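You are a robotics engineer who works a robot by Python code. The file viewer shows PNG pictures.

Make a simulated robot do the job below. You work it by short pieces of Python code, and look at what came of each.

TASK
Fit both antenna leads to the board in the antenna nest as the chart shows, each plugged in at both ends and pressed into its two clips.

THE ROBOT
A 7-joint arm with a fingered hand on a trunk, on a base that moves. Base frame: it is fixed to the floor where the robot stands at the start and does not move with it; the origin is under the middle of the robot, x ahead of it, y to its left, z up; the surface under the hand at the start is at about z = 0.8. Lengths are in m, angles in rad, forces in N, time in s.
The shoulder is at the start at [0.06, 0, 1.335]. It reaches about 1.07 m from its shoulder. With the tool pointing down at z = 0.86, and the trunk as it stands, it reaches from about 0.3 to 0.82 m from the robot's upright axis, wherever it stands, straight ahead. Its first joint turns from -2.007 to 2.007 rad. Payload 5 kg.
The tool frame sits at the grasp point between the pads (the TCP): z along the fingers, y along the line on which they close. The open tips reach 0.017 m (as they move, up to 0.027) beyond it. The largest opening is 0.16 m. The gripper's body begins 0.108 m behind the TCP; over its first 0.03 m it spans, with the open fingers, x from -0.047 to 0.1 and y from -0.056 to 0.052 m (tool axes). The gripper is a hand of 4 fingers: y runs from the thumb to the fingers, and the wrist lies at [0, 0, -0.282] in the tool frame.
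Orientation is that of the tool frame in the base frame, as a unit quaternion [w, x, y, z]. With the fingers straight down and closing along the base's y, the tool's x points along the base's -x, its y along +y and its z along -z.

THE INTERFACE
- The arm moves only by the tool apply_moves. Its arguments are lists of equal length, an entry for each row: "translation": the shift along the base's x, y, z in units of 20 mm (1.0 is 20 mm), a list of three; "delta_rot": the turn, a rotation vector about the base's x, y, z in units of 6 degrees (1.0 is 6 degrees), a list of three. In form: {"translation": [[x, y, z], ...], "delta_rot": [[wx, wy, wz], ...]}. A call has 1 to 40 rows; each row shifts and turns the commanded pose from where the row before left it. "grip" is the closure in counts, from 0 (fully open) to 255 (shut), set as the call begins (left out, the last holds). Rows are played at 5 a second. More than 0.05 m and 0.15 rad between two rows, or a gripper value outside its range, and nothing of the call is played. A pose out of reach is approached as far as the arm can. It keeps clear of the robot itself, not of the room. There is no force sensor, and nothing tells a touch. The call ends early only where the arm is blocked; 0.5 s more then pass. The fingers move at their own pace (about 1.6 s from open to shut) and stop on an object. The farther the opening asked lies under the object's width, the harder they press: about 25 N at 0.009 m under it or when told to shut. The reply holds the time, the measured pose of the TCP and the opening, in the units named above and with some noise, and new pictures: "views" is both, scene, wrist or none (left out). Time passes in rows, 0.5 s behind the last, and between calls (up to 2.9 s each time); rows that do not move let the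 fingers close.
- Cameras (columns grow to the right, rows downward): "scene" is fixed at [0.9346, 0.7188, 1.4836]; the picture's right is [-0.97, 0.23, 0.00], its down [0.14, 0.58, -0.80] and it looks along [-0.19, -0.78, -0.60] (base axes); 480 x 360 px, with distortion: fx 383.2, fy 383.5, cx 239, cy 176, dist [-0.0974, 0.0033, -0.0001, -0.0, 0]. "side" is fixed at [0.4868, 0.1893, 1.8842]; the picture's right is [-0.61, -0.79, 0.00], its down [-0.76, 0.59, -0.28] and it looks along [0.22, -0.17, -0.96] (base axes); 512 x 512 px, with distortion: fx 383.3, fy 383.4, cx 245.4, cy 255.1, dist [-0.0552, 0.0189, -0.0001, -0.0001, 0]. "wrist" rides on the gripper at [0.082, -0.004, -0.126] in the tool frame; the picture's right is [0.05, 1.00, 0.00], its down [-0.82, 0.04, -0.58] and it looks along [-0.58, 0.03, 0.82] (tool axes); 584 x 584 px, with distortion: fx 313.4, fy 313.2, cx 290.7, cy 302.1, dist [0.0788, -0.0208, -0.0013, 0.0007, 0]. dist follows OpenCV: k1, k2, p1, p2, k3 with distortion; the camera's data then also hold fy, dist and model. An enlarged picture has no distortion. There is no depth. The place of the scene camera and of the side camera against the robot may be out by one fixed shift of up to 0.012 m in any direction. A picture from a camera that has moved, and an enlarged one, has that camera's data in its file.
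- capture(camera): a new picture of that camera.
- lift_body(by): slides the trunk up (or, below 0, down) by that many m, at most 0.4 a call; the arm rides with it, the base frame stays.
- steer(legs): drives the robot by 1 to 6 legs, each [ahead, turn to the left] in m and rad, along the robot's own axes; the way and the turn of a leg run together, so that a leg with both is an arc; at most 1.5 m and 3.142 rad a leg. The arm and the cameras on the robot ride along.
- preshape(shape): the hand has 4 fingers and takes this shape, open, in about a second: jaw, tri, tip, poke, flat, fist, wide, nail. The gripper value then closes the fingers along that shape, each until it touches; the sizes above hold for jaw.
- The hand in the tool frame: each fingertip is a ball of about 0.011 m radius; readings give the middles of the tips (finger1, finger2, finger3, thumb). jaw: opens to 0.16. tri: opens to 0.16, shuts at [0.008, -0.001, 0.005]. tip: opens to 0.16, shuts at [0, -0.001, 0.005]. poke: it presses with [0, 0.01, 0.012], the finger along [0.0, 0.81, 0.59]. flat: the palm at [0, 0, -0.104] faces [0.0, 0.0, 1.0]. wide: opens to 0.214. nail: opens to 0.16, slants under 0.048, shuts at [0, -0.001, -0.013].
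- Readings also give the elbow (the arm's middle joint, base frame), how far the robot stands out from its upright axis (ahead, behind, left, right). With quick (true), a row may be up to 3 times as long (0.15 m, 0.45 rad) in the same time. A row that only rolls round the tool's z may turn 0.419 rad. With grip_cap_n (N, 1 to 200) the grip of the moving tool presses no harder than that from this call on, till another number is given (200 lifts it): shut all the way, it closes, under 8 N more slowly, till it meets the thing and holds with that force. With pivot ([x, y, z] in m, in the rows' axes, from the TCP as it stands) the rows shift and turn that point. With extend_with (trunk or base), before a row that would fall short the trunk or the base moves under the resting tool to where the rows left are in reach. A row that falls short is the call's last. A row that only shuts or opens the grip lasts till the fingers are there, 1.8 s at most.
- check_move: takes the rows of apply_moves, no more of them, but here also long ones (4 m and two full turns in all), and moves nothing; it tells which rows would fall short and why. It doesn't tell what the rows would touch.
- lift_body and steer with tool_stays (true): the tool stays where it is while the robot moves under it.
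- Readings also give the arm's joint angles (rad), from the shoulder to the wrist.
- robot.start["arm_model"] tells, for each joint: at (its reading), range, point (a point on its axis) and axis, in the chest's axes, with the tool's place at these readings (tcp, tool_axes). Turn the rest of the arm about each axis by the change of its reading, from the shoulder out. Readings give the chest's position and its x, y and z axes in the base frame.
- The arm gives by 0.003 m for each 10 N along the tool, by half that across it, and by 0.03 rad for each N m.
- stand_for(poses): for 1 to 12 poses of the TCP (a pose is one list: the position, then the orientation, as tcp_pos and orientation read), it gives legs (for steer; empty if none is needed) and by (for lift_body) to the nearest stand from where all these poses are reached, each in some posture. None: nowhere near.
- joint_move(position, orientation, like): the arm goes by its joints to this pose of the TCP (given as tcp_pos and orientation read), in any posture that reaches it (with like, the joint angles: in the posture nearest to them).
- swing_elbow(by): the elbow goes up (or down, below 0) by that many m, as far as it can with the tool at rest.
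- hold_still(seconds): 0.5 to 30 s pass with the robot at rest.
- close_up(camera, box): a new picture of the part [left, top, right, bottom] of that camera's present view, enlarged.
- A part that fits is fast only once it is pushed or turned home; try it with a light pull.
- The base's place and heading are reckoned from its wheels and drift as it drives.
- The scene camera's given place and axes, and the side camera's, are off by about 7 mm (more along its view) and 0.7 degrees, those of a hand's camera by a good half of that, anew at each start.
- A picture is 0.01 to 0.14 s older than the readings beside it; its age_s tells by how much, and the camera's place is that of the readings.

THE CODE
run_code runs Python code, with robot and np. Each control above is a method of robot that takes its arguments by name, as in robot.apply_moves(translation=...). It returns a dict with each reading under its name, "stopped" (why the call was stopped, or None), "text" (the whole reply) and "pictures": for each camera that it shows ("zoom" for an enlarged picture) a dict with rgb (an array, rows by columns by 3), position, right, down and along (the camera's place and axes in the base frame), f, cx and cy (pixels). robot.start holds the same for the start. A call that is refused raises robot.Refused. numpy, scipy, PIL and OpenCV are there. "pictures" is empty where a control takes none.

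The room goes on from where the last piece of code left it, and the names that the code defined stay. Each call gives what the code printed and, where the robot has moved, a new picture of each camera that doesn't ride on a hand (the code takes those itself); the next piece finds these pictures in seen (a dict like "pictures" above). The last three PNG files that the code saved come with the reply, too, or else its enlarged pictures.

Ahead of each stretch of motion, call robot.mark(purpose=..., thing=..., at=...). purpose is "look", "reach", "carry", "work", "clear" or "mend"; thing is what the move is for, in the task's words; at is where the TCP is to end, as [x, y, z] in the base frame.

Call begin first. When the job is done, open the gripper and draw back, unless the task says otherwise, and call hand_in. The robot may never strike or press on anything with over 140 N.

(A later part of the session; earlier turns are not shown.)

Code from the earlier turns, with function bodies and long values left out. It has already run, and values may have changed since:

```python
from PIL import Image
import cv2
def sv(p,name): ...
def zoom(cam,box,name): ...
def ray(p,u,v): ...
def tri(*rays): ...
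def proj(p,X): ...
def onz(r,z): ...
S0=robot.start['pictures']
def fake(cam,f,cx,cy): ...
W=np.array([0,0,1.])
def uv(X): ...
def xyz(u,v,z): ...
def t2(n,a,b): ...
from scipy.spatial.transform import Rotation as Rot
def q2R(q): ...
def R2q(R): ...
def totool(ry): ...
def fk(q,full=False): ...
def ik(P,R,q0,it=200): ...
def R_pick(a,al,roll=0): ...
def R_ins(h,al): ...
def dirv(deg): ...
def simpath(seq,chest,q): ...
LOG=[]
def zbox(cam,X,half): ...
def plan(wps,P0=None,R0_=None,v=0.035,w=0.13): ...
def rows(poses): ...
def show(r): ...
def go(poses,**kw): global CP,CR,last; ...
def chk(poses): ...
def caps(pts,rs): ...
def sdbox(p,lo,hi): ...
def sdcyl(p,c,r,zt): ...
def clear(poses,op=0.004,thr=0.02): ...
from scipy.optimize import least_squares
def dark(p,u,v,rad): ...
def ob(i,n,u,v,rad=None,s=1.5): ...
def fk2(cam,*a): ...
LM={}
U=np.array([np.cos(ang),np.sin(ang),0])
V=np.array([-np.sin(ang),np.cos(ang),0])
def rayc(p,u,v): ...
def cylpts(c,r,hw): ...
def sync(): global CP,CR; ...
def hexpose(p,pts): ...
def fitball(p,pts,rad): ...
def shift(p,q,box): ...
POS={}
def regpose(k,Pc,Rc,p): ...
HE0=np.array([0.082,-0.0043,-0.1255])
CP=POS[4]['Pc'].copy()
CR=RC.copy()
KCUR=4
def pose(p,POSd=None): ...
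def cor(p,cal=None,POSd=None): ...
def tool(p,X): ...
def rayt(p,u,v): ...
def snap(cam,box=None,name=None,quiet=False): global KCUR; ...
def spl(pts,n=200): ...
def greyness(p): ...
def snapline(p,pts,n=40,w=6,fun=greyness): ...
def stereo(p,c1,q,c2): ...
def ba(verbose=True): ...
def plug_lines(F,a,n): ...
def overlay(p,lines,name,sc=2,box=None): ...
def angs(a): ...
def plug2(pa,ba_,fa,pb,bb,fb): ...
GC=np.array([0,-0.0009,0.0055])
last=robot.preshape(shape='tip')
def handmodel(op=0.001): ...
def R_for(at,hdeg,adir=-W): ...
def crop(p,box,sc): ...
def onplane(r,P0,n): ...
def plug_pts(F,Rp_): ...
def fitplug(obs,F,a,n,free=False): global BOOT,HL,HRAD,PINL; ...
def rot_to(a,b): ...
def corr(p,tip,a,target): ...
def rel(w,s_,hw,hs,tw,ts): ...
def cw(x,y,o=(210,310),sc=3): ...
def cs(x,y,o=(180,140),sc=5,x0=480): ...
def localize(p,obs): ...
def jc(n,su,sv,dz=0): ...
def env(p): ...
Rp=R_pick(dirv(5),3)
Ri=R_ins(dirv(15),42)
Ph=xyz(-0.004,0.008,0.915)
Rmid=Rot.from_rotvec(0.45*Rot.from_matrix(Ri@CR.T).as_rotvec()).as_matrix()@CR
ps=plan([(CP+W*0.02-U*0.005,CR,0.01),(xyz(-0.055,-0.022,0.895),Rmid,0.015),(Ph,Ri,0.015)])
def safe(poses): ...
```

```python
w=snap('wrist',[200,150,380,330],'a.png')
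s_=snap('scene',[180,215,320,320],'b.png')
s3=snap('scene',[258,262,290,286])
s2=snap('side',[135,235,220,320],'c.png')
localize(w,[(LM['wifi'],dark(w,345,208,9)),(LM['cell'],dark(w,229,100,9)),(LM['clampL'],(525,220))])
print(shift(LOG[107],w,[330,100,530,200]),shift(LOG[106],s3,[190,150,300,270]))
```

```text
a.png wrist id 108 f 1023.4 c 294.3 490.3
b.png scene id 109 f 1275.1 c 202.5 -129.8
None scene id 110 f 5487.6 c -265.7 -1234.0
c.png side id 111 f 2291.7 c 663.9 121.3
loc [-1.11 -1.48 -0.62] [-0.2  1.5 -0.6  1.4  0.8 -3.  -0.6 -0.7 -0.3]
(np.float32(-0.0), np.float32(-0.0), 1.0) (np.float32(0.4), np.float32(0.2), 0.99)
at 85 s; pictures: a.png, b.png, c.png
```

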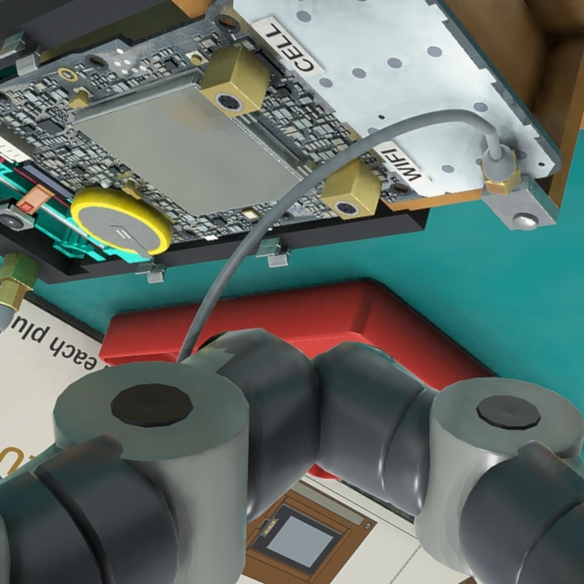

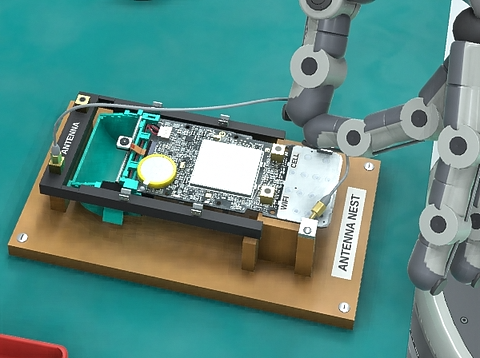

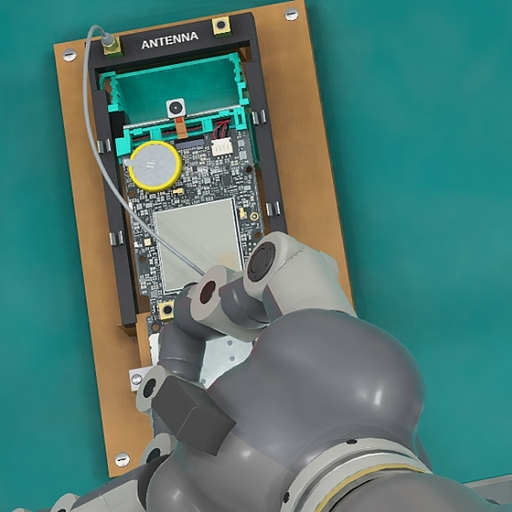

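```python
Bn,e=tri(rayc(s3,281,167),rayc(w,495,151));print('boot',uv(Bn),e)
Hr,e=tri(rayc(s3,252,203),rayc(w,499,167));print('hexrear',uv(Hr),e,angs(Hr-Bn))
print('tip',uv(onz(rayc(s3,199,264),0.8485)))
c1=snapline(s_,[(55,143),(54,125),(62,111),(90,105),(130,106),(170,110),(210,108),(250,103),(286,99)],22,4)
c2=snapline(s2,[(104,38),(95,27),(88,40),(86,80),(88,120),(98,160),(122,200),(155,236),(200,274)],60,4)
CC=[x for x in stereo(s_,c1,s2,c2) if x]
for x in CC: print([uv(y) for y in x])
c1=spl([(281,167),(305,140),(330,112),(351,80),(359,45),(358,5)],10)
c2=[(495,151),(493,134),(480,119),(455,115),(420,122),(380,138),(330,170),(280,210),(235,260),(205,310),(183,358)]
for x in stereo(s3,c1,w,c2): print([uv(y) for y in x])
for t in last['fingertips']: print('tip',uv(CP+CR@t))
print('x',CR[:,0]@np.c_[U,V,W],'y',CR[:,1]@np.c_[U,V,W],'z',CR[:,2]@np.c_[U,V,W])
```

```text
boot [-0.0367  0.0105  0.852 ] [0.00017650931935319015, 0.00017650931935332697]
hexrear [-0.0337  0.0165  0.8505] [0.0001573783466646739, 0.0001573783466645581] az 63.7 droop 11.7
tip [-0.0283  0.0271  0.8485]
[array([0.1323, 0.0269, 0.8692]), array([0.1308, 0.0311, 0.8745])]
[array([0.1294, 0.0252, 0.8792]), array([0.128 , 0.0292, 0.8841])]
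[array([0.124 , 0.0225, 0.8951]), array([0.1227, 0.0261, 0.8994])]
[array([0.1183, 0.0202, 0.9013]), array([0.1165, 0.0251, 0.907 ])]
[array([0.107 , 0.028 , 0.9119])]
[array([0.0989, 0.0285, 0.9133])]
[array([0.0913, 0.0285, 0.9163])]
[array([0.0838, 0.029 , 0.9178])]
[array([0.0765, 0.0291, 0.9191])]
[array([0.0692, 0.0286, 0.9196])]
[array([0.0621, 0.0276, 0.9198])]
[array([0.055 , 0.0263, 0.92  ])]
[array([0.0484, 0.024 , 0.9196])]
[array([0.0417, 0.0215, 0.9192])]
[array([0.0352, 0.0184, 0.9184])]
[array([0.0287, 0.0145, 0.9172])]
[array([0.0224, 0.0098, 0.9154])]
[array([0.016, 0.006, 0.915])]
[array([0.0096, 0.0009, 0.9131])]
[array([ 0.0033, -0.0043,  0.9109])]
[]
[]
[]
[]
[]
[array([-0.0441,  0.0005,  0.8594]), array([-0.0441, -0.0007,  0.8581])]
[array([-0.0447, -0.0041,  0.8584])]
[array([-0.0446, -0.0072,  0.8593])]
[array([-0.0442, -0.0097,  0.8607])]
[array([-0.0435, -0.012 ,  0.8623])]
tip [-0.1031  0.0421  0.8626]
tip [-0.0266  0.0054  0.9012]
tip [-0.079   0.0804  0.903 ]
tip [-0.0171 -0.0052  0.9064]
x [-0.3806 -0.6519 -0.6559] y [-0.7185  0.655  -0.234 ] z [ 0.5821  0.3822 -0.7177]
at 85 s; pictures: none, as the robot has not moved
```

```python
SHAPE='tip'
rv=Rot.from_matrix(Rp@CR.T).as_rotvec();print(np.degrees(np.linalg.norm(rv)))
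R1=Rot.from_rotvec(rv*0.08).as_matrix()@CR;R2=Rot.from_rotvec(rv*0.45).as_matrix()@CR
ps=plan([(CP+W*0.03-U*0.008+V*0.006,R1,0.012),(xyz(-0.045,0.0,0.975),R2,0.02)]);clear(ps);safe(ps)
robot.mark(purpose='mend',thing='grey lead, near end',at=[float(x) for x in ps[-1][0]])
r=go(ps,grip=226)
w=snap('wrist',None,'a.png')
s_=snap('scene',[180,215,320,320],'b.png')
s2=snap('side',[130,225,230,325],'c.png')
```

```text
135.89078279703983
clear {}
rows 10 net turn 61.2
t 89.1 stopped None tcp [0.7361 0.245  0.9757] uv [-0.0428  0.0002  0.9757] err mm [ 2.0321 -0.7785  0.7   ] deg [ 0.16 -0.25 -0.28]
 open 0.0169 tips [[0.0292, 0.1237, -0.0154], [-0.0004, 0.0193, 0.007], [-0.0299, 0.1252, -0.0142], [-0.0004, -0.0214, 0.0049]] q [-1.433, 1.244, -1.082, 2.248, 1.908, 1.124, 1.777] elbow [-0.4372 -0.0672  1.4375] chest [0.2076, -0.0005, 1.3326]
pose 31 reading-chain [ 2.  -0.8  0.7] cam-chain [0.7 1.2 0. ] [ 0.16 -0.25 -0.28]
a.png wrist id 112 f 313.4 c 290.7 302.1
b.png scene id 113 f 1275.1 c 202.5 -129.8
c.png side id 114 f 1948.2 c 590.4 154.1
at 89 s; pictures: scene, side, a.png, b.png, c.png
```

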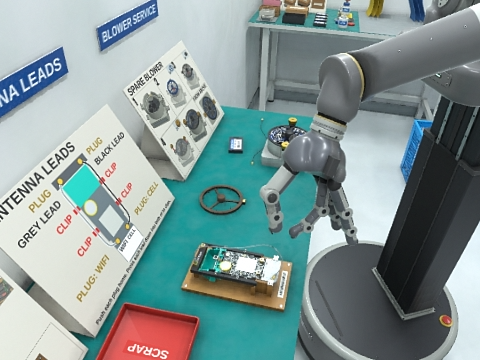

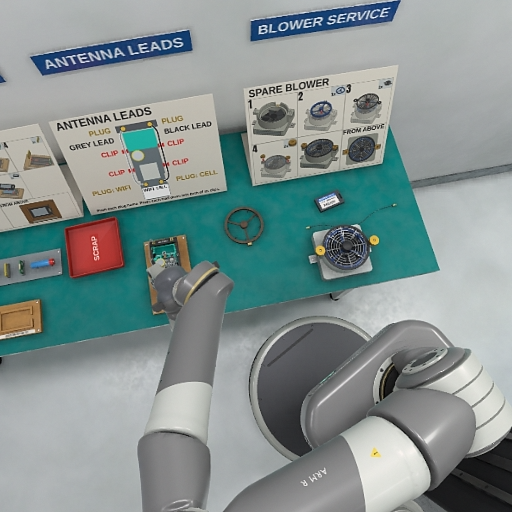

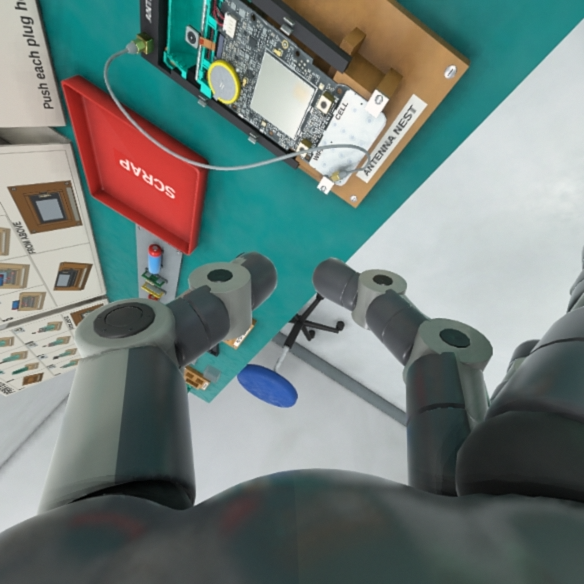

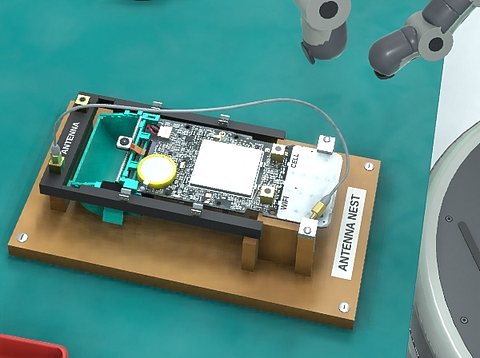

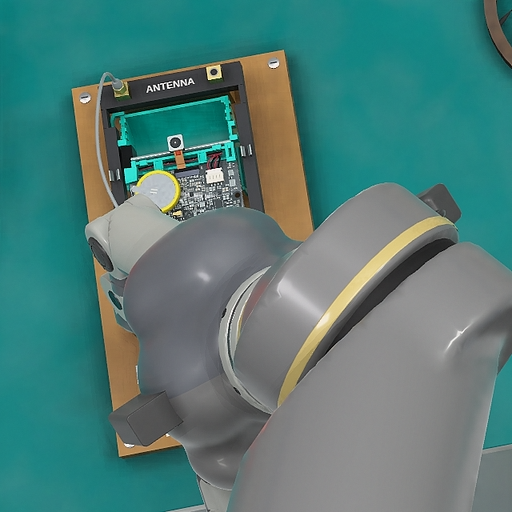

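```python
w=snap('wrist',[90,10,390,310],'a.png')
w2=snap('wrist',[280,110,390,220],'b.png')
s3=snap('scene',[245,235,305,285],'c.png')
```

```text
a.png wrist id 115 f 622.6 c 388.3 559.7
b.png wrist id 116 f 1686.5 c 57.1 1013.0
c.png scene id 117 f 2691.0 c -15.5 -415.0
at 89 s; pictures: a.png, b.png, c.png
```

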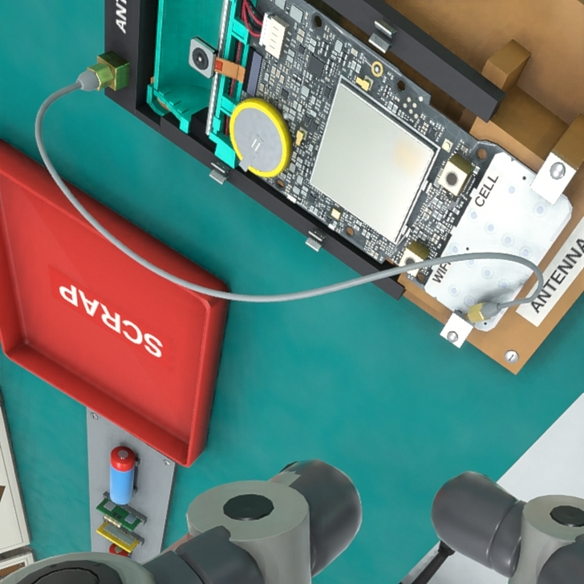

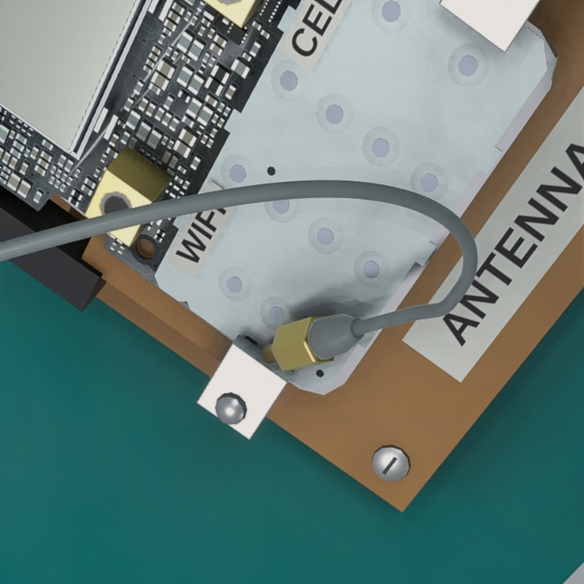

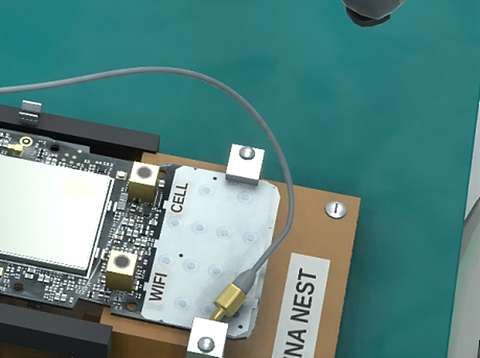

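```python
from scipy.spatial import cKDTree
from scipy.interpolate import BSpline
def localize6(p,obs,sp=0.002,sr=0.003):
    k=p['k']
    def f(x):
        return np.r_[np.ravel([(proj(cor(o[2] if len(o)>2 else p,None,{k:x}),o[0])-o[1])/0.8 for o in obs]),x[:3]/sp,x[3:]/sr]
    s=least_squares(f,np.zeros(6),x_scale=0.001);POS[k]['d']=s.x;print('loc',(s.x*1000).round(1),s.fun[:-6].round(1))
localize6(w,[(LM['clampL'],(230,408),w2),(LM['sNL'],(391,463),w2),(LM['cell'],dark(w,452,179,7)),(LM['clampR'],(557,171)),(LM['cam'],(200,57)),(LM['ring'],(377,69))])
def projs(q,X):
    X=X-q['position'];c=np.c_[X@q['right'],X@q['down'],X@q['along']]
    if q.get('dist') is not None:
        K=np.array([[q['f'],0,q['cx']],[0,q.get('fy',q['f']),q['cy']],[0,0,1]]);return cv2.projectPoints(c,np.zeros(3),np.zeros(3),K,np.array(q['dist'],float))[0][:,0]
    return np.c_[q['cx']+q['f']*c[:,0]/c[:,2],q['cy']+q['f']*c[:,1]/c[:,2]]
def resample(X,n):
    s=np.r_[0,np.cumsum(np.linalg.norm(np.diff(X,axis=0),axis=1))];t=np.linspace(0,s[-1],n)
    return np.array([np.interp(t,s,X[:,i]) for i in range(X.shape[1])]).T,s[-1]
def fitcurve(init,views,ends=None,nc=16,sm=0.3):
    """views: (picture, points picked on the cord)"""
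    C0,_=resample(np.array(init),nc);kn=np.r_[[0]*3,np.linspace(0,1,nc-2),[1]*3]
    Bm=BSpline.design_matrix(np.linspace(0,1-1e-9,400),kn,3).toarray()
    C0=np.linalg.lstsq(Bm,resample(np.array(init),400)[0],rcond=None)[0]
    qs=[(cor(p),np.array(c,float)) for p,c in views]
    def f(x):
        X=Bm@x.reshape(-1,3);res=[]
        for q,c in qs:
            y=projs(q,X);_,ix=cKDTree(y).query(c);ix=np.clip(ix,1,398);t=y[ix+1]-y[ix-1];t/=np.linalg.norm(t,axis=1)[:,None]
            d=c-y[ix];dist=np.linalg.norm(X[ix]-q['position'],axis=1)
            res+=list((d[:,0]*t[:,1]-d[:,1]*t[:,0])*dist/q['f']/0.0003)
        if ends:
            for i,e in zip((0,-1),ends):
                if e is not None: res+=list((X[i]-e)/0.0003)
        Y=X[::10];sl=np.linalg.norm(np.diff(Y,axis=0),axis=1);res+=list((sl-sl.mean())/0.0005);res+=list(np.ravel(np.diff(Y,3,axis=0))/0.001/sm)
        return np.array(res)
    s=least_squares(f,C0.ravel(),x_scale=0.001,max_nfev=40);X=Bm@s.x.reshape(-1,3)
    n=sum(len(c) for _,c in qs);print('curve rms mm',round(0.3*np.sqrt((s.fun[:n]**2).mean()),2),'length',round(resample(X,2)[1],4));return X
cw1=spl([(79,87),(58,93),(43,108),(39,130),(46,160),(65,193),(100,230),(150,267),(200,289),(250,298),(300,295),(350,284),(400,269),(450,259),(500,256),(530,263),(541,277),(536,294),(515,303),(502,305)],50)
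cw2=spl([(0,252),(80,226),(160,207),(240,194),(320,188),(400,197),(445,218),(466,250),(462,285),(440,308),(400,319),(360,327)],30)
cs1=snapline(LOG[113],[(55,143),(54,125),(62,111),(90,105),(130,106),(170,110),(210,108),(250,102),(280,99),(305,103),(330,121),(345,148),(347,172),(340,186),(330,197)],50,3)
cs3=spl([(0,90),(50,85),(100,76),(150,69),(200,77),(245,101),(275,143),(290,190),(288,228),(272,250),(254,270)],30)
init=[LM['antL']+W*0.0135]+[xyz(*a) for a in[(0.128,0.028,0.89),(0.107,0.028,0.912),(0.07,0.029,0.92),(0.035,0.018,0.918),(0.003,-0.004,0.911),(-0.025,-0.018,0.89),(-0.0435,-0.012,0.864),(-0.044,0,0.857),(-0.0367,0.0105,0.852)]]
Bn=tri(rayc(LOG[117],254,270),rayc(w2,358,327),rayc(LOG[110],281,167));print(uv(Bn[0]),Bn[1]);Bn=Bn[0]
XC=fitcurve(init,[(w,cw1),(w2,cw2),(LOG[113],cs1),(LOG[117],cs3)],(LM['antL']+W*0.0133,Bn))
Y,Lc=resample(XC[::-1],53)
for i in list(range(0,14))+list(range(14,53,4)):
    t=Y[min(i+1,52)]-Y[max(i-1,0)];print(round(i*Lc/52,3),uv(Y[i]),angs(-t))
```

```text
loc [ 0.1 -2.5 -1.1 -1.8 -7.8  1.8] [ 2.7 -1.5 -2.1  0.8 -0.1  0.5  0.2  0.6 -2.1  1.4 -0.1 -0.8]
[-0.0369  0.0106  0.8524] [0.00041083734621380036, 0.00022014661140041665, 0.0003131958386719614]
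curve rms mm 0.38 length 0.2709
0.0 [-0.0371  0.0105  0.8518] az 53.1 droop 12.7
0.005 [-0.0401  0.0065  0.8529] az 56.0 droop 15.0
0.01 [-0.0427  0.0022  0.8545] az 64.0 droop 20.6
0.016 [-0.0444 -0.0022  0.8566] az 76.8 droop 27.9
0.021 [-0.0448 -0.0066  0.8593] az 93.3 droop 34.2
0.026 [-0.0439 -0.0107  0.8624] az 109.0 droop 38.2
0.031 [-0.0421 -0.0143  0.8657] az 121.5 droop 40.9
0.036 [-0.0398 -0.0174  0.8692] az 132.6 droop 43.7
0.042 [-0.037  -0.0199  0.8729] az 144.3 droop 46.7
0.047 [-0.034  -0.0216  0.8767] az 157.5 droop 49.0
0.052 [-0.0308 -0.0225  0.8807] az 170.9 droop 49.2
0.057 [-0.0273 -0.0226  0.8846] az -177.1 droop 47.3
0.063 [-0.0237 -0.0221  0.8883] az -167.5 droop 44.1
0.068 [-0.02   -0.021   0.8918] az -160.1 droop 40.4
0.073 [-0.0163 -0.0194  0.8951] az -154.1 droop 37.2
0.094 [-0.0019 -0.0093  0.9061] az -138.3 droop 26.8
0.115 [0.0124 0.004  0.9133] az -138.6 droop 14.2
0.135 [0.0288 0.0162 0.9173] az -148.9 droop 9.0
0.156 [0.0475 0.0249 0.9195] az -161.6 droop 2.9
0.177 [0.0679 0.0291 0.9194] az -174.3 droop -3.6
0.198 [0.0885 0.0296 0.9169] az 176.9 droop -11.0
0.219 [0.108  0.0266 0.9103] az 167.6 droop -28.6
0.24 [0.1233 0.0251 0.8966] az -174.2 droop -54.3
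0.261 [0.1308 0.0269 0.8775] az -150.5 droop -81.6
at 89 s; pictures: none, as the robot has not moved
```

```python
def transport(X,n):
    T=np.gradient(X,axis=0);T/=np.linalg.norm(T,axis=1)[:,None]
    n=rot_to(W,T[0])@n
    for a,b in zip(T[:-1],T[1:]): n=rot_to(a,b)@n
    return n,T[-1]
def azd(v): return round(float(np.degrees(np.arctan2(v@V,v@U))),1)
Yf,Lc=resample(XC,272);ip=271-28
chord=LM['wifi']-LM['antL'];chord[2]=0;chord/=np.linalg.norm(chord)
n1,t1=transport(Yf[:ip+1],-chord)   # outward at the far plug
print(uv(Yf[ip]),angs(t1))
nf=chord  # outward at the near plug, untwisted
Rf=np.c_[-W,nf,np.cross(-W,nf)]@np.c_[t1,n1,np.cross(t1,n1)].T
Rp=R_pick(dirv(azd(t1)+180),0)
Rfin=Rf@Rp;print('final tool z',angs(Rfin[:,2]),'x',angs(Rfin[:,0]))
def R_top(hdeg,al):   # camera above
    return R_ins(dirv(hdeg),al)@np.diag([-1,-1,1])
Xc=Yf[ip];Pp=Xc-Rp@GC
clear([(Pp+W*z,Rp) for z in(0,0.01,0.02,0.04)],0.012,0.012)
for h in(-60,-30,0,30):
    ps=plan([(Pp+W*0.04,Rp),(Pp,Rp),(xyz(0,0.017,0.905),R_top(h,45))]);print(h,end=' ');chk(ps)
```

```text
[-0.0433 -0.0121  0.8636] az 115.8 droop 39.4
final tool z az -60.4 droop 39.4 x az -60.4 droop -50.6
clear {('nails', 'board'): (0.0019, 0), ('thtip', 'board'): (0.0044, 0)}
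-60 every row is in reach
fingertips at the last pose, as now bent (base frame): [[0.659, 0.224, 0.935], [0.764, 0.234, 0.899], [0.656, 0.266, 0.893], [0.804, 0.238, 0.902]]
-30 every row is in reach
fingertips at the last pose, as now bent (base frame): [[0.684, 0.164, 0.936], [0.77, 0.226, 0.9], [0.661, 0.199, 0.893], [0.802, 0.249, 0.902]]
0 every row is in reach
fingertips at the last pose, as now bent (base frame): [[0.735, 0.125, 0.936], [0.779, 0.221, 0.9], [0.697, 0.144, 0.894], [0.795, 0.258, 0.902]]
30 every row is in reach
fingertips at the last pose, as now bent (base frame): [[0.8, 0.116, 0.936], [0.789, 0.221, 0.9], [0.758, 0.113, 0.894], [0.785, 0.261, 0.902]]
at 89 s; pictures: scene, side
```

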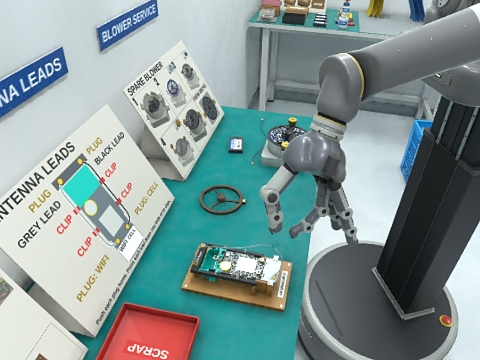

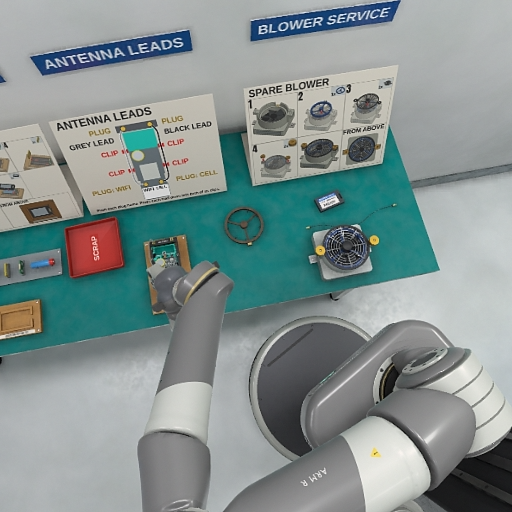

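```python
def cableclear(poses,X,op):
    H=handmodel(op);best={}
    for i,(P,R) in enumerate(poses):
        Xt=(X-P)@R
        for n,sp in H.items():
            c=np.array([s[0] for s in sp]);r=np.array([s[1] for s in sp]);D=np.linalg.norm(Xt[:,None]-c[None],axis=2)-r[None]
            m=D.min()
            if m<0.012 and m<best.get(n,(9,))[0]: best[n]=(round(float(m),4),i,int(D.min(1).argmin()))
    print('cord',best)
Rp=R_pick(dirv(308),0);Pp=Xc-Rp@GC
ps=plan([(Pp+W*0.065,Rp,0.02),(Pp+W*0.02,Rp,0.015)]);clear(ps+[(Pp,Rp)],0.017,0.01);cableclear(ps+[(Pp+W*0.01,Rp),(Pp,Rp)],Yf,0.017);safe(ps)
robot.mark(purpose='mend',thing='grey lead, near end',at=[float(x) for x in Pp])
r=go(ps)
w=snap('wrist',[200,150,380,330],'a.png')
w2=snap('wrist',[245,200,341,296],'b.png')
s3=snap('scene',[245,235,305,285],'c.png')
```

```text
clear {('nails', 'board'): (0.0019, 8), ('thtip', 'board'): (0.0044, 8)}
cord {'thtip': (0.0061, 9, 264), 'th': (0.0064, 8, 149), 'ftip': (0.0079, 9, 241), 'nails': (0.0098, 9, 271)}
rows 8 net turn 31.1
t 91.1 stopped None tcp [0.7296 0.2325 0.889 ] uv [-0.0429 -0.0139  0.889 ] err mm [ 0.4489 -1.5405 -0.0862] deg [-0.03 -0.57 -0.51]
 open 0.0171 tips [[0.0292, 0.1237, -0.0154], [-0.0004, 0.0193, 0.007], [-0.0299, 0.1252, -0.0142], [-0.0004, -0.0214, 0.0049]] q [-1.253, 1.372, -1.004, 1.822, 1.192, 1.138, 2.155] elbow [-0.3735 -0.0503  1.383 ] chest [0.2077, -0.0007, 1.3323]
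pose 32 reading-chain [ 0.4 -1.5 -0.1] cam-chain [-1.2 -0.7 -1.7] [-0.03 -0.57 -0.51]
a.png wrist id 118 f 1023.4 c 294.3 490.3
b.png wrist id 119 f 1911.2 c 277.9 619.0
c.png scene id 120 f 2691.0 c -15.5 -415.0
at 91 s; pictures: scene, side, a.png, b.png, c.png
```

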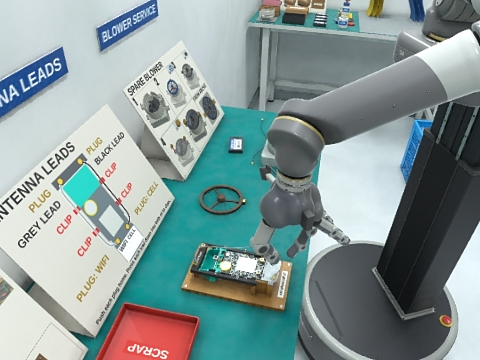

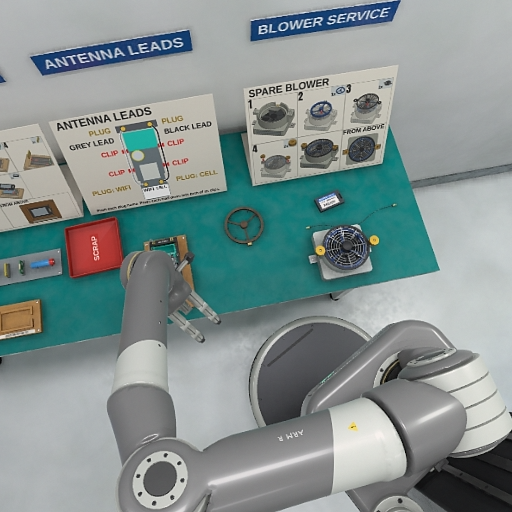

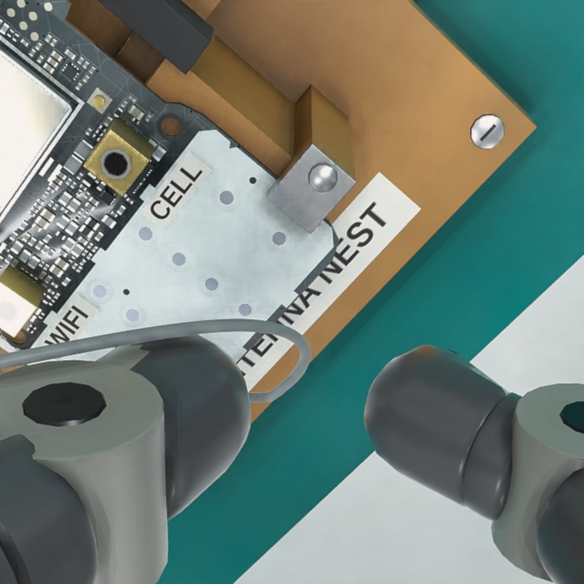

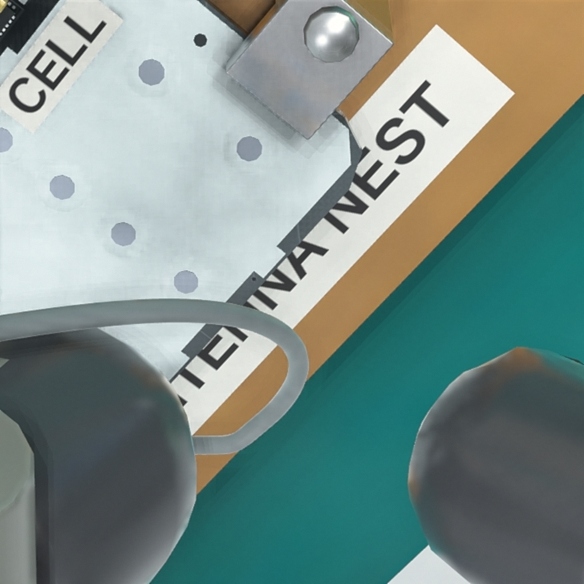

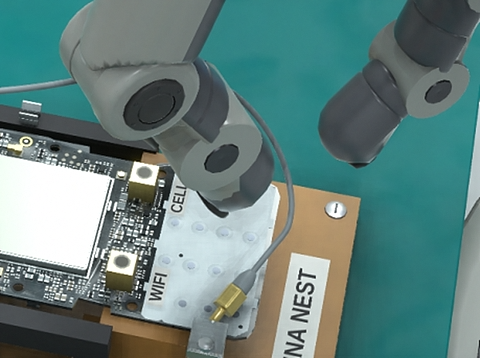

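```python
localize6(w,[(LM['clampR'],(331,34),w2),(LM['sNR'],(488,131)),(LM['cell'],dark(w,114,163,14))])
cw3=spl([(0,325),(80,312),(160,309),(230,316),(275,333),(296,362),(293,392),(268,420),(235,442),(198,445)],30)
cs3=spl([(240,97),(275,143),(290,190),(288,228),(272,250),(254,270)],20)
XC=fitcurve(XC[::10],[(w2,cw3),(LOG[115],cw1),(LOG[116],cw2),(LOG[113],cs1),(s3,cs3)],(LM['antL']+W*0.0133,Bn),nc=20,sm=0.5)
Yf,Lc=resample(XC,272)
for s in(16,20,24,28,32,36,40): print(s,uv(Yf[271-s]),tool(w,Yf[271-s]),proj(cor(w2),Yf[271-s]))
print(fitball(w,[(205,340),(232,362),(246,390),(250,412),(243,440),(226,465)],-0.012))
print(fitball(w,[(425,345),(398,356),(375,376),(365,403),(366,425),(376,448),(398,468)],0.010))
print(uv(pose(w)[0]))
```

```text
loc [ 1.1 -1.8 -1.6 -0.7 -1.  -0.8] [ 0.1  0.6 -0.4 -0.5  0.  -0.7]
curve rms mm 0.32 length 0.2711
16 [-0.0446 -0.0022  0.8573] [-0.0111 -0.0053  0.0299] [234.1725 438.3426]
20 [-0.0449 -0.0056  0.8592] [-0.0085 -0.003   0.0279] [259.4869 426.3429]
24 [-0.0444 -0.009   0.8614] [-0.0056 -0.0014  0.0258] [277.7493 410.7472]
28 [-0.0433 -0.012   0.8637] [-0.0024 -0.0004  0.0235] [289.8028 393.8249]
32 [-0.0418 -0.0147  0.8662] [0.0006 0.     0.0209] [296.8294 377.354 ]
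36 [-0.04   -0.0171  0.8689] [0.0036 0.0001 0.0183] [299.0463 361.9527]
40 [-0.038  -0.0191  0.8717] [ 0.0064 -0.0003  0.0154] [296.2496 347.9804]
(array([-0.0203,  0.0043,  0.0118]), np.float64(0.00012290870444876464))
(array([0.0198, 0.0074, 0.0102]), np.float64(0.00020867907245101722))
[-0.0422 -0.0142  0.8871]
at 91 s; pictures: none, as the robot has not moved
```

```python
Pg=CP+CR@np.array([-0.0038,0.0,0.0186])
r=go(plan([(Pg+W*0.006,CR,0.008),(Pg,CR,0.004)]))
w2=snap('wrist',[245,215,341,311],'a.png')
r=go([(CP.copy(),CR.copy())],grip=254,grip_cap_n=5)
w2=snap('wrist',[245,215,341,311],'b.png')
s3=snap('scene',[245,235,305,285],'c.png')
```

```text
t 92.3 stopped None tcp [0.7289 0.2384 0.8698] uv [-0.0462 -0.0089  0.8698] err mm [ 0.4675  0.6281 -0.6862] deg [-0.03 -0.57 -0.51]
 open 0.0171 tips [[0.0292, 0.1237, -0.0154], [-0.0004, 0.0193, 0.007], [-0.0299, 0.1252, -0.0142], [-0.0004, -0.0214, 0.0049]] q [-1.253, 1.414, -0.988, 1.798, 1.229, 1.129, 2.161] elbow [-0.3763 -0.0423  1.3706] chest [0.2075, 0.0008, 1.332]
pose 33 reading-chain [ 0.5  0.6 -0.7] cam-chain [-0.8  0.2 -0.8] [-0.03 -0.57 -0.51]
a.png wrist id 121 f 1911.2 c 277.9 528.7
t 93.6 stopped None tcp [0.7288 0.2384 0.8701] uv [-0.0463 -0.009   0.8701] err mm [ 0.3675  0.6281 -0.3862] deg [-0.03 -0.57 -0.51]
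 open 0.0 tips [[0.0292, 0.1237, -0.0154], [-0.0004, 0.0085, 0.008], [-0.0299, 0.1252, -0.0142], [-0.0002, -0.0113, 0.006]] q [-1.253, 1.414, -0.99, 1.798, 1.23, 1.131, 2.161] elbow [-0.3763 -0.0423  1.3706] chest [0.2074, 0.0008, 1.332]
pose 34 reading-chain [ 0.4  0.6 -0.4] cam-chain [-0.9  0.1 -0.6] [-0.03 -0.57 -0.51]
b.png wrist id 122 f 1911.2 c 277.9 528.7
c.png scene id 123 f 2691.0 c -15.5 -415.0
at 94 s; pictures: scene, side, a.png, b.png, c.png
```

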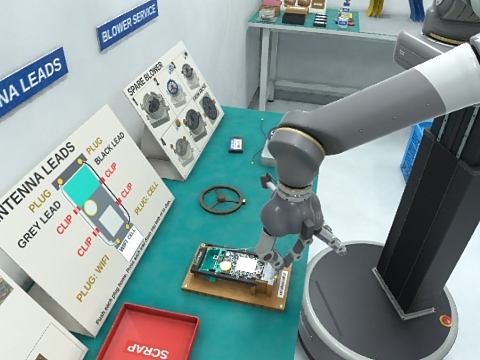

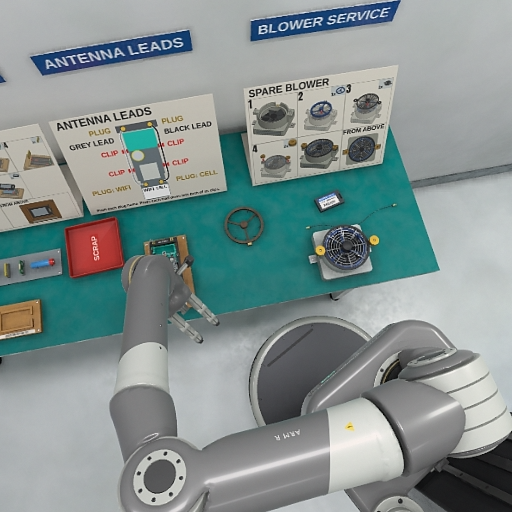

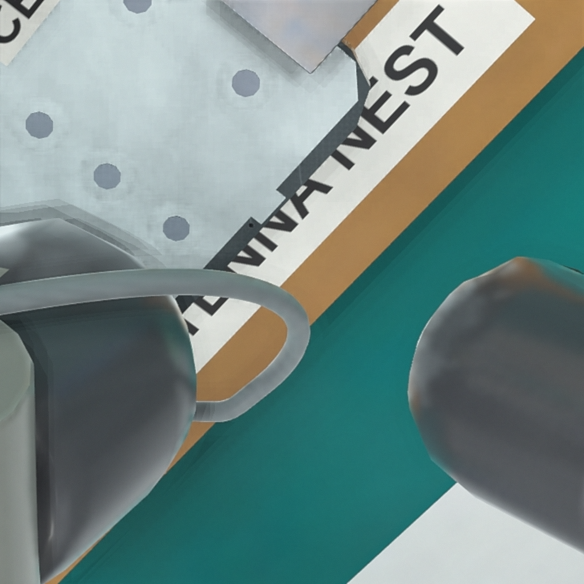

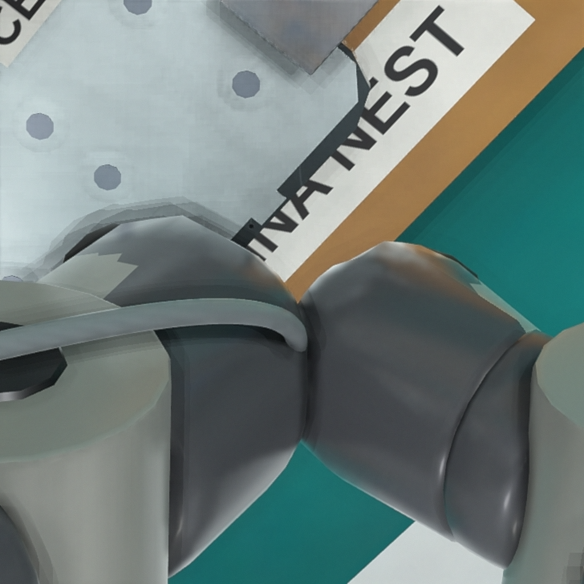

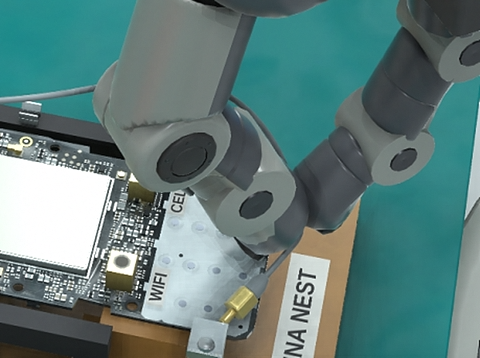

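```python
Ri=R_top(-30,40)
def slerp(Ra,Rb,s): return Rot.from_rotvec(s*Rot.from_matrix(Rb@Ra.T).as_rotvec()).as_matrix()@Ra
Ph=xyz(0.0,0.008,0.912)-Ri@GC
ps=plan([(CP+W*0.012,CR,0.006),(xyz(-0.028,-0.002,0.908),slerp(CR,Ri,0.5),0.01),(Ph,Ri,0.01)],w=0.09);clear(ps[1:],0.0,0.012);safe(ps)
assert np.degrees(np.linalg.norm(Rot.from_matrix(Ri@CR.T).as_rotvec()))<70
robot.mark(purpose='carry',thing='grey lead, near plug',at=[float(x) for x in Ph-W*0.015])
r=go(ps)
w=snap('wrist',[200,200,380,380],'a.png')
s_=snap('scene',[225,215,305,285],'b.png')
s2=snap('side',[135,235,220,320],'c.png')
```

```text
clear {}
rows 14 net turn 54.3
t 97.8 stopped None tcp [0.7756 0.2358 0.9162] uv [-0.0035  0.01    0.9162] err mm [0.8723 0.3503 0.6647] deg [ 0.11 -0.62 -0.06]
 open 0.0 tips [[0.0298, 0.1009, 0.0032], [-0.0001, 0.0066, 0.0082], [-0.0299, 0.0998, 0.0019], [0.0004, -0.0119, 0.0049]] q [-1.623, 1.803, -1.243, 1.536, 0.572, 1.086, 2.758] elbow [-0.5012 -0.0882  1.2324] chest [0.2074, 0.0006, 1.3321]
pose 35 reading-chain [0.9 0.4 0.7] cam-chain [-2.9  0.9 -1.3] [ 0.11 -0.62 -0.06]
a.png wrist id 124 f 1023.4 c 294.3 330.3
b.png scene id 125 f 1930.3 c 107.3 -196.4
c.png side id 126 f 2291.7 c 663.9 121.3
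at 98 s; pictures: scene, side, a.png, b.png, c.png
```

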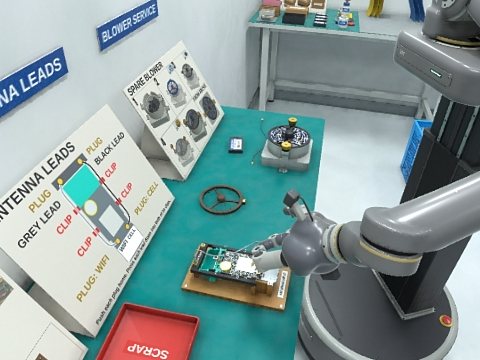

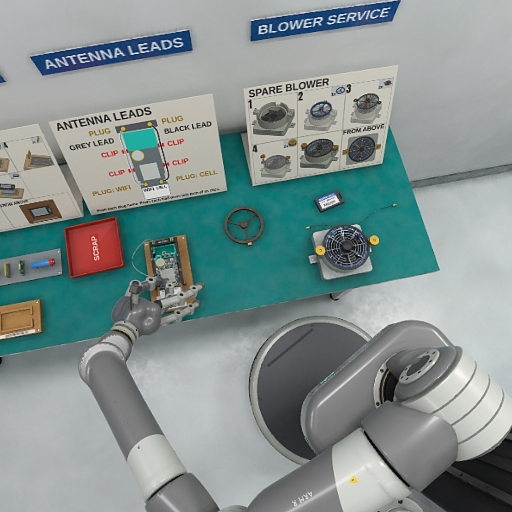

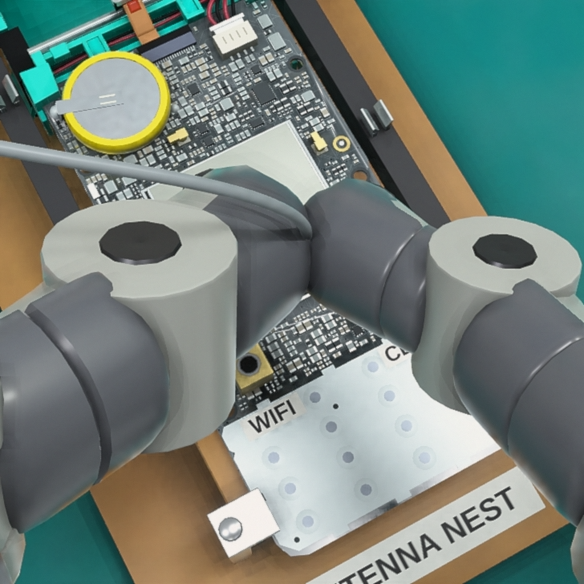

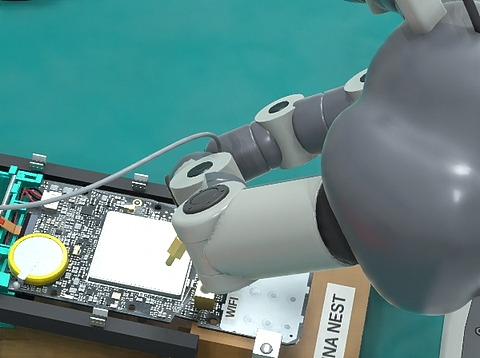

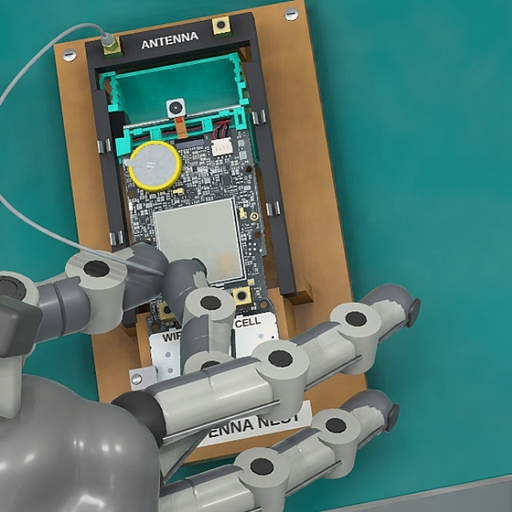

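```python
s3=snap('scene',[240,248,272,272],'a.png')
w2=snap('wrist',[230,270,326,366],'b.png')
s4=snap('side',[145,270,180,305],'c.png')
localize6(w,[(LM['clampL'],(230,529)),(LM['wifi'],dark(w,248,364,10)),(LM['ring'],(342,144))])
P,R=pose(w);Gp=P+R@np.array([0,-0.002,0.0065]);print('pinch',uv(Gp))
```

```text
a.png scene id 127 f 5487.6 c -5.2 -1029.9
b.png wrist id 128 f 1909.6 c 368.9 195.2
c.png side id 129 f 5543.9 c 1459.3 -214.7
loc [ 0.2 -0.8  0.7 -0.7 -0.   1.6] [ 0.8 -0.1 -0.8  0.3  0.  -0.3]
pinch [0.0013 0.008  0.9119]
at 98 s; pictures: a.png, b.png, c.png
```

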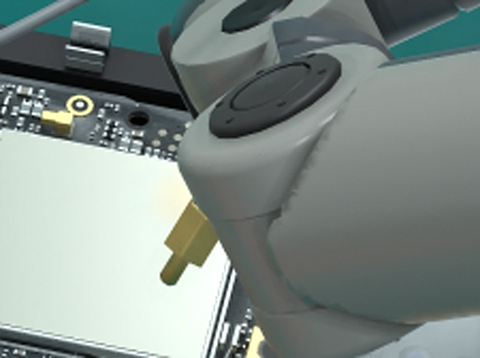

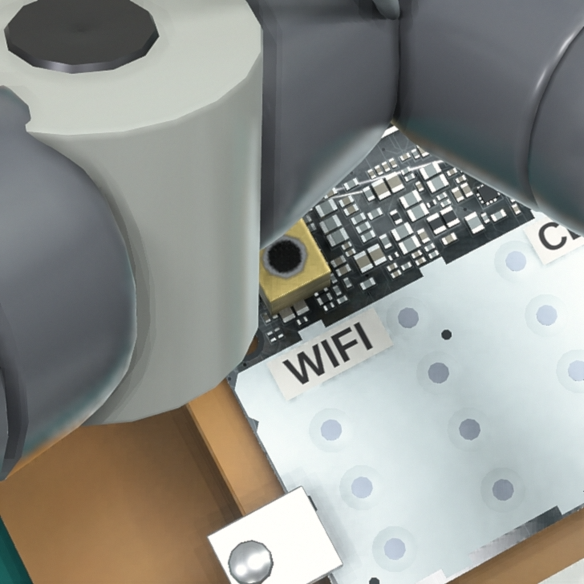

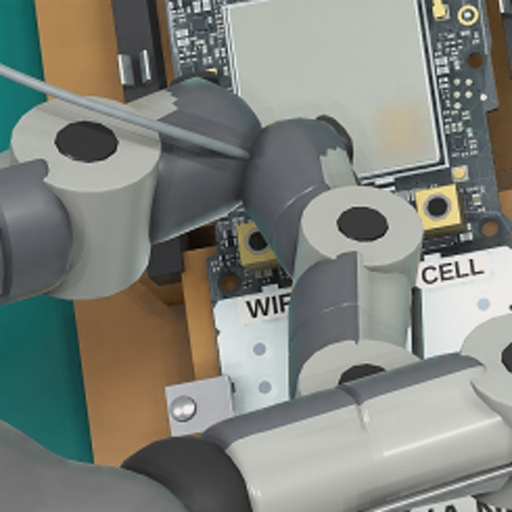

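```python
def onsphere(r,C,d):
    o,dd=r;b=(C-o)@dd;h=d*d-(np.linalg.norm(C-o)**2-b*b)
    return [o+dd*(b+s*np.sqrt(max(h,0))) for s in(-1,1)],h
for dist in(0.029,0.031,0.033):
    Hs,h=onsphere(rayc(s3,203,213),Gp,dist)
    for H_ in Hs:
        Ts,h2=onsphere(rayc(s3,168,280),H_,0.0117)
        print(dist,uv(H_),'chord',angs(H_-Gp),[angs(T-H_) for T in Ts],'wrist px',proj(cor(w),H_).round(),proj(cor(w),Ts[1]).round(),'side',proj(cor(s4),Ts[1]).round())
c1=spl([(216,140),(205,135),(185,140),(150,158),(100,183),(50,200),(0,207)],12)
for x in stereo(LOG[125],c1,LOG[126],[(165,275),(130,266),(80,247),(40,228),(0,198)]): print([uv(y) for y in x])
Image.fromarray(crop(s3,[150,180,230,300],6)).save('a.png')
```

```text
0.029 [0.0089 0.0302 0.8944] chord az 71.0 droop 36.8 ['az 78.7 droop 5.1', 'az 45.2 droop 63.4'] wrist px [153. 301.] [132. 309.] side [124. 159.]
0.029 [0.0089 0.0302 0.8944] chord az 71.0 droop 36.8 ['az 78.7 droop 5.1', 'az 45.2 droop 63.4'] wrist px [153. 301.] [132. 309.] side [124. 159.]
0.031 [0.0078 0.0368 0.9023] chord az 77.3 droop 18.1 ['az 79.0 droop 3.9', 'az 43.4 droop 64.4'] wrist px [115. 311.] [ 96. 319.] side [ 80. 162.]
0.031 [0.0101 0.0236 0.8866] chord az 60.6 droop 54.9 ['az 78.3 droop 6.4', 'az 46.9 droop 62.4'] wrist px [188. 292.] [164. 300.] side [167. 155.]
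0.033 [0.0073 0.04   0.9061] chord az 79.5 droop 10.2 ['az 79.2 droop 3.3', 'az 42.5 droop 64.8'] wrist px [ 94. 317.] [ 77. 324.] side [ 58. 164.]
0.033 [0.0106 0.0204 0.8828] chord az 53.0 droop 62.1 ['az 78.1 droop 7.0', 'az 47.7 droop 61.9'] wrist px [204. 287.] [179. 296.] side [187. 154.]
[array([0.0004, 0.0122, 0.9334])]
[array([0.0058, 0.0253, 0.9477])]
[array([0.0115, 0.0347, 0.9516])]
[array([0.0167, 0.0422, 0.9531])]
[array([0.022 , 0.0487, 0.9532])]
[array([0.0274, 0.0544, 0.9528])]
[array([0.0332, 0.0594, 0.9519])]
[]
[]
[]
[]
[]
at 98 s; pictures: a.png
```

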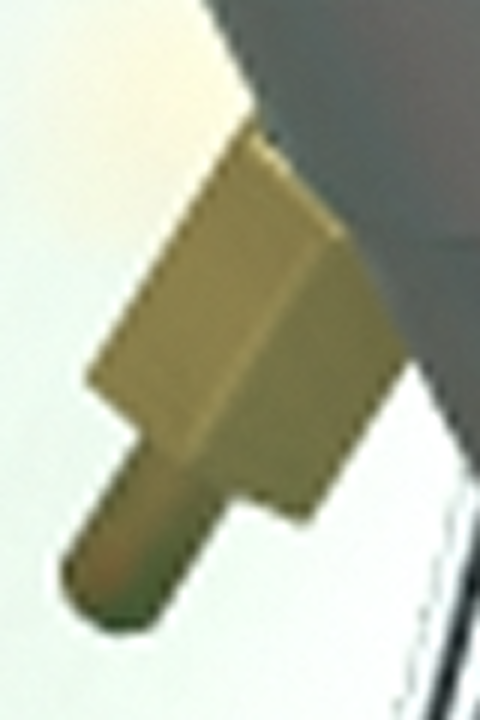

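```python
def c3(x,y): return cw(x,y,(150,180),6)
obs=[(s3,'F',*c3(87,381),1),(s3,'F',*c3(187,462),1),(s3,'F',*c3(308,524),1),(s3,'R',*c3(255,122),1),(s3,'R',*c3(345,232),1),(s3,'tip',*c3(108,600),1.5)]
a0=np.cos(np.radians(52))*dirv(56)-np.sin(np.radians(52))*W
best=None
for t in(0,20,40):
    n0=Rot.from_rotvec(a0*np.radians(t)).apply(W);F,a,n=fitplug(obs,xyz(0.010,0.0236,0.8866)+a0*0.007,a0,n0);print(uv(F),angs(a))
def segd(o,d,a,b):
    ts=np.linspace(0,1,30)[:,None];X=a+(b-a)*ts;return np.linalg.norm(np.cross(X-o,d),axis=1).min()
def visible(P,R,X,q,chest,op=-0.002):
    H=handmodel(op);c=np.array([s[0] for sp in H.values() for s in sp]);r=np.array([max(s[1],0.002) for sp in H.values() for s in sp]);C_=c@R.T+P;out={}
    pts=fk(q,True)[2]+chest
    for cam in('scene','side','wrist'):
        o=P+R@HE0 if cam=='wrist' else S0[cam]['position'];d=o-X;L=np.linalg.norm(d);d/=L
        t=(C_-X)@d;m=(t>0)&(t<L-0.04);dist=np.linalg.norm(np.cross(C_-X,d),axis=1)-r
        v=dist[m].min() if m.any() else 1
        if cam!='wrist': v=min(v,segd(X,d,pts[3],pts[5])-0.06,segd(X,d,pts[1],pts[3])-0.08)
        out[cam]=round(float(v)*1000)
    return out
Ht=R.T@(xyz(0.010,0.0236,0.8866)-P);at=R.T@a0;Tt=Ht+at*0.0117;print(Ht,at)
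chest=np.array(last['chest position']);q0=np.array(last['joint angles'])
R0v=rot_to(a0,-W)@CR
for yaw in range(-30,151,15):
    R1=Rot.from_rotvec(W*np.radians(yaw)).as_matrix()@R0v;P1=LM['wifi']+W*0.003-R1@Tt
    q=q0
    for P_,R_ in plan([(P1,R1)],v=0.01,w=0.05): q,e=ik(P_-chest,R_,q)
    print(yaw,'z',angs(R1[:,2]),'y',angs(R1[:,1]),visible(P1,R1,LM['wifi']+W*0.002,q,chest),visible(P1,R1,LM['wifi']+W*0.01,q,chest),q.round(2),round(e,3),end=' ');clear([(P1-W*0.007,R1)],0,0.005)
```

```text
fit res [ 1.1  0.3  0.6  0.7 -1.  -0.4  0.4 -0.4 -0.6 -0.5 -0.8  0.3] dims 0.0068949272893391814 0.0034888478478657297 0.004810020821461146 0.006174462844837346
[ 0.0185 -0.0105  0.8365] az 56.1 droop 45.1
fit res [ 1.2  0.3  0.8  0.6 -1.  -0.4  0.4 -0.5 -0.7 -0.4 -1.   0.5] dims 0.0068949272893391814 0.0034888478478657297 0.004810020821461146 0.006174462844837346
[ 0.0183 -0.0093  0.838 ] az 67.8 droop 22.9
fit res [-4.1 -2.3  4.3  3.1 -0.3 -3.7  3.   2.8 -2.5 -0.7 -0.6  1.1] dims 0.0068949272893391814 0.0034888478478657297 0.004810020821461146 0.006174462844837346
[ 0.0203 -0.0175  0.8281] az 65.9 droop 47.7
[-0.0197 -0.0197  0.0226] [-0.5794 -0.6103  0.5402]
-30 z az -88.8 droop 32.6 y az -148.9 droop -37.9 {'scene': -33, 'side': -6, 'wrist': -9} {'scene': -31, 'side': -5, 'wrist': -10} [-0.68  1.86 -0.24  0.11 -1.27  2.63  2.3 ] 0.042 clear {}
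-15 z az -73.8 droop 32.6 y az -133.9 droop -37.9 {'scene': -11, 'side': -11, 'wrist': -9} {'scene': -14, 'side': -10, 'wrist': -10} [-0.81  1.9  -1.24  0.2  -0.36  2.49  2.15] 0.002 clear {}
0 z az -58.8 droop 32.6 y az -118.9 droop -37.9 {'scene': -6, 'side': -11, 'wrist': -9} {'scene': -6, 'side': -11, 'wrist': -10} [-1.18  1.81 -1.17  0.83 -0.05  1.84  2.25] 0.0 clear {}
15 z az -43.8 droop 32.6 y az -103.9 droop -37.9 {'scene': -8, 'side': -11, 'wrist': -9} {'scene': -9, 'side': -13, 'wrist': -10} [-1.4   1.79 -1.16  1.15  0.1   1.44  2.24] 0.0 clear {}
30 z az -28.8 droop 32.6 y az -88.9 droop -37.9 {'scene': -1, 'side': -10, 'wrist': -9} {'scene': -4, 'side': -10, 'wrist': -10} [-1.57  1.78 -1.13  1.42  0.25  1.06  2.21] 0.0 clear {}
45 z az -13.8 droop 32.6 y az -73.9 droop -37.9 {'scene': 1, 'side': -10, 'wrist': -9} {'scene': -1, 'side': -12, 'wrist': -10} [-1.7   1.75 -1.07  1.65  0.39  0.67  2.17] 0.0 clear {}
60 z az 1.2 droop 32.6 y az -58.9 droop -37.9 {'scene': 5, 'side': -12, 'wrist': -9} {'scene': 0, 'side': -14, 'wrist': -10} [-1.75  1.69 -0.97  1.85  0.51  0.24  2.13] 0.0 clear {}
75 z az 16.2 droop 32.6 y az -43.9 droop -37.9 {'scene': 7, 'side': -12, 'wrist': -9} {'scene': 2, 'side': -10, 'wrist': -10} [-1.71  1.61 -0.87  2.01  0.54 -0.24  2.15] 0.0 clear {}
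90 z az 31.2 droop 32.6 y az -28.9 droop -37.9 {'scene': 4, 'side': -5, 'wrist': -9} {'scene': 0, 'side': -3, 'wrist': -10} [-1.65  1.62 -0.83  2.12  0.49 -0.69  2.29] 0.0 clear {}
105 z az 46.2 droop 32.6 y az -13.9 droop -37.9 {'scene': 5, 'side': -3, 'wrist': -9} {'scene': 1, 'side': -4, 'wrist': -10} [-1.61  1.73 -0.87  2.18  0.48 -1.12  2.46] 0.0 clear {}
120 z az 61.2 droop 32.6 y az 1.1 droop -37.9 {'scene': 8, 'side': -5, 'wrist': -9} {'scene': 4, 'side': -6, 'wrist': -10} [-1.56  1.91 -0.95  2.18  0.58 -1.55  2.63] 0.0 clear {}
135 z az 76.2 droop 32.6 y az 16.1 droop -37.9 {'scene': 10, 'side': -8, 'wrist': -9} {'scene': 6, 'side': -8, 'wrist': -10} [-1.47  2.1  -1.07  2.11  0.77 -1.95  2.82] 0.0 clear {}
150 z az 91.2 droop 32.6 y az 31.1 droop -37.9 {'scene': 12, 'side': -10, 'wrist': -9} {'scene': 8, 'side': -11, 'wrist': -10} [-1.32  2.23 -1.22  1.98  1.   -2.34  3.  ] 0.0 clear {}
at 98 s; pictures: none, as the robot has not moved
```

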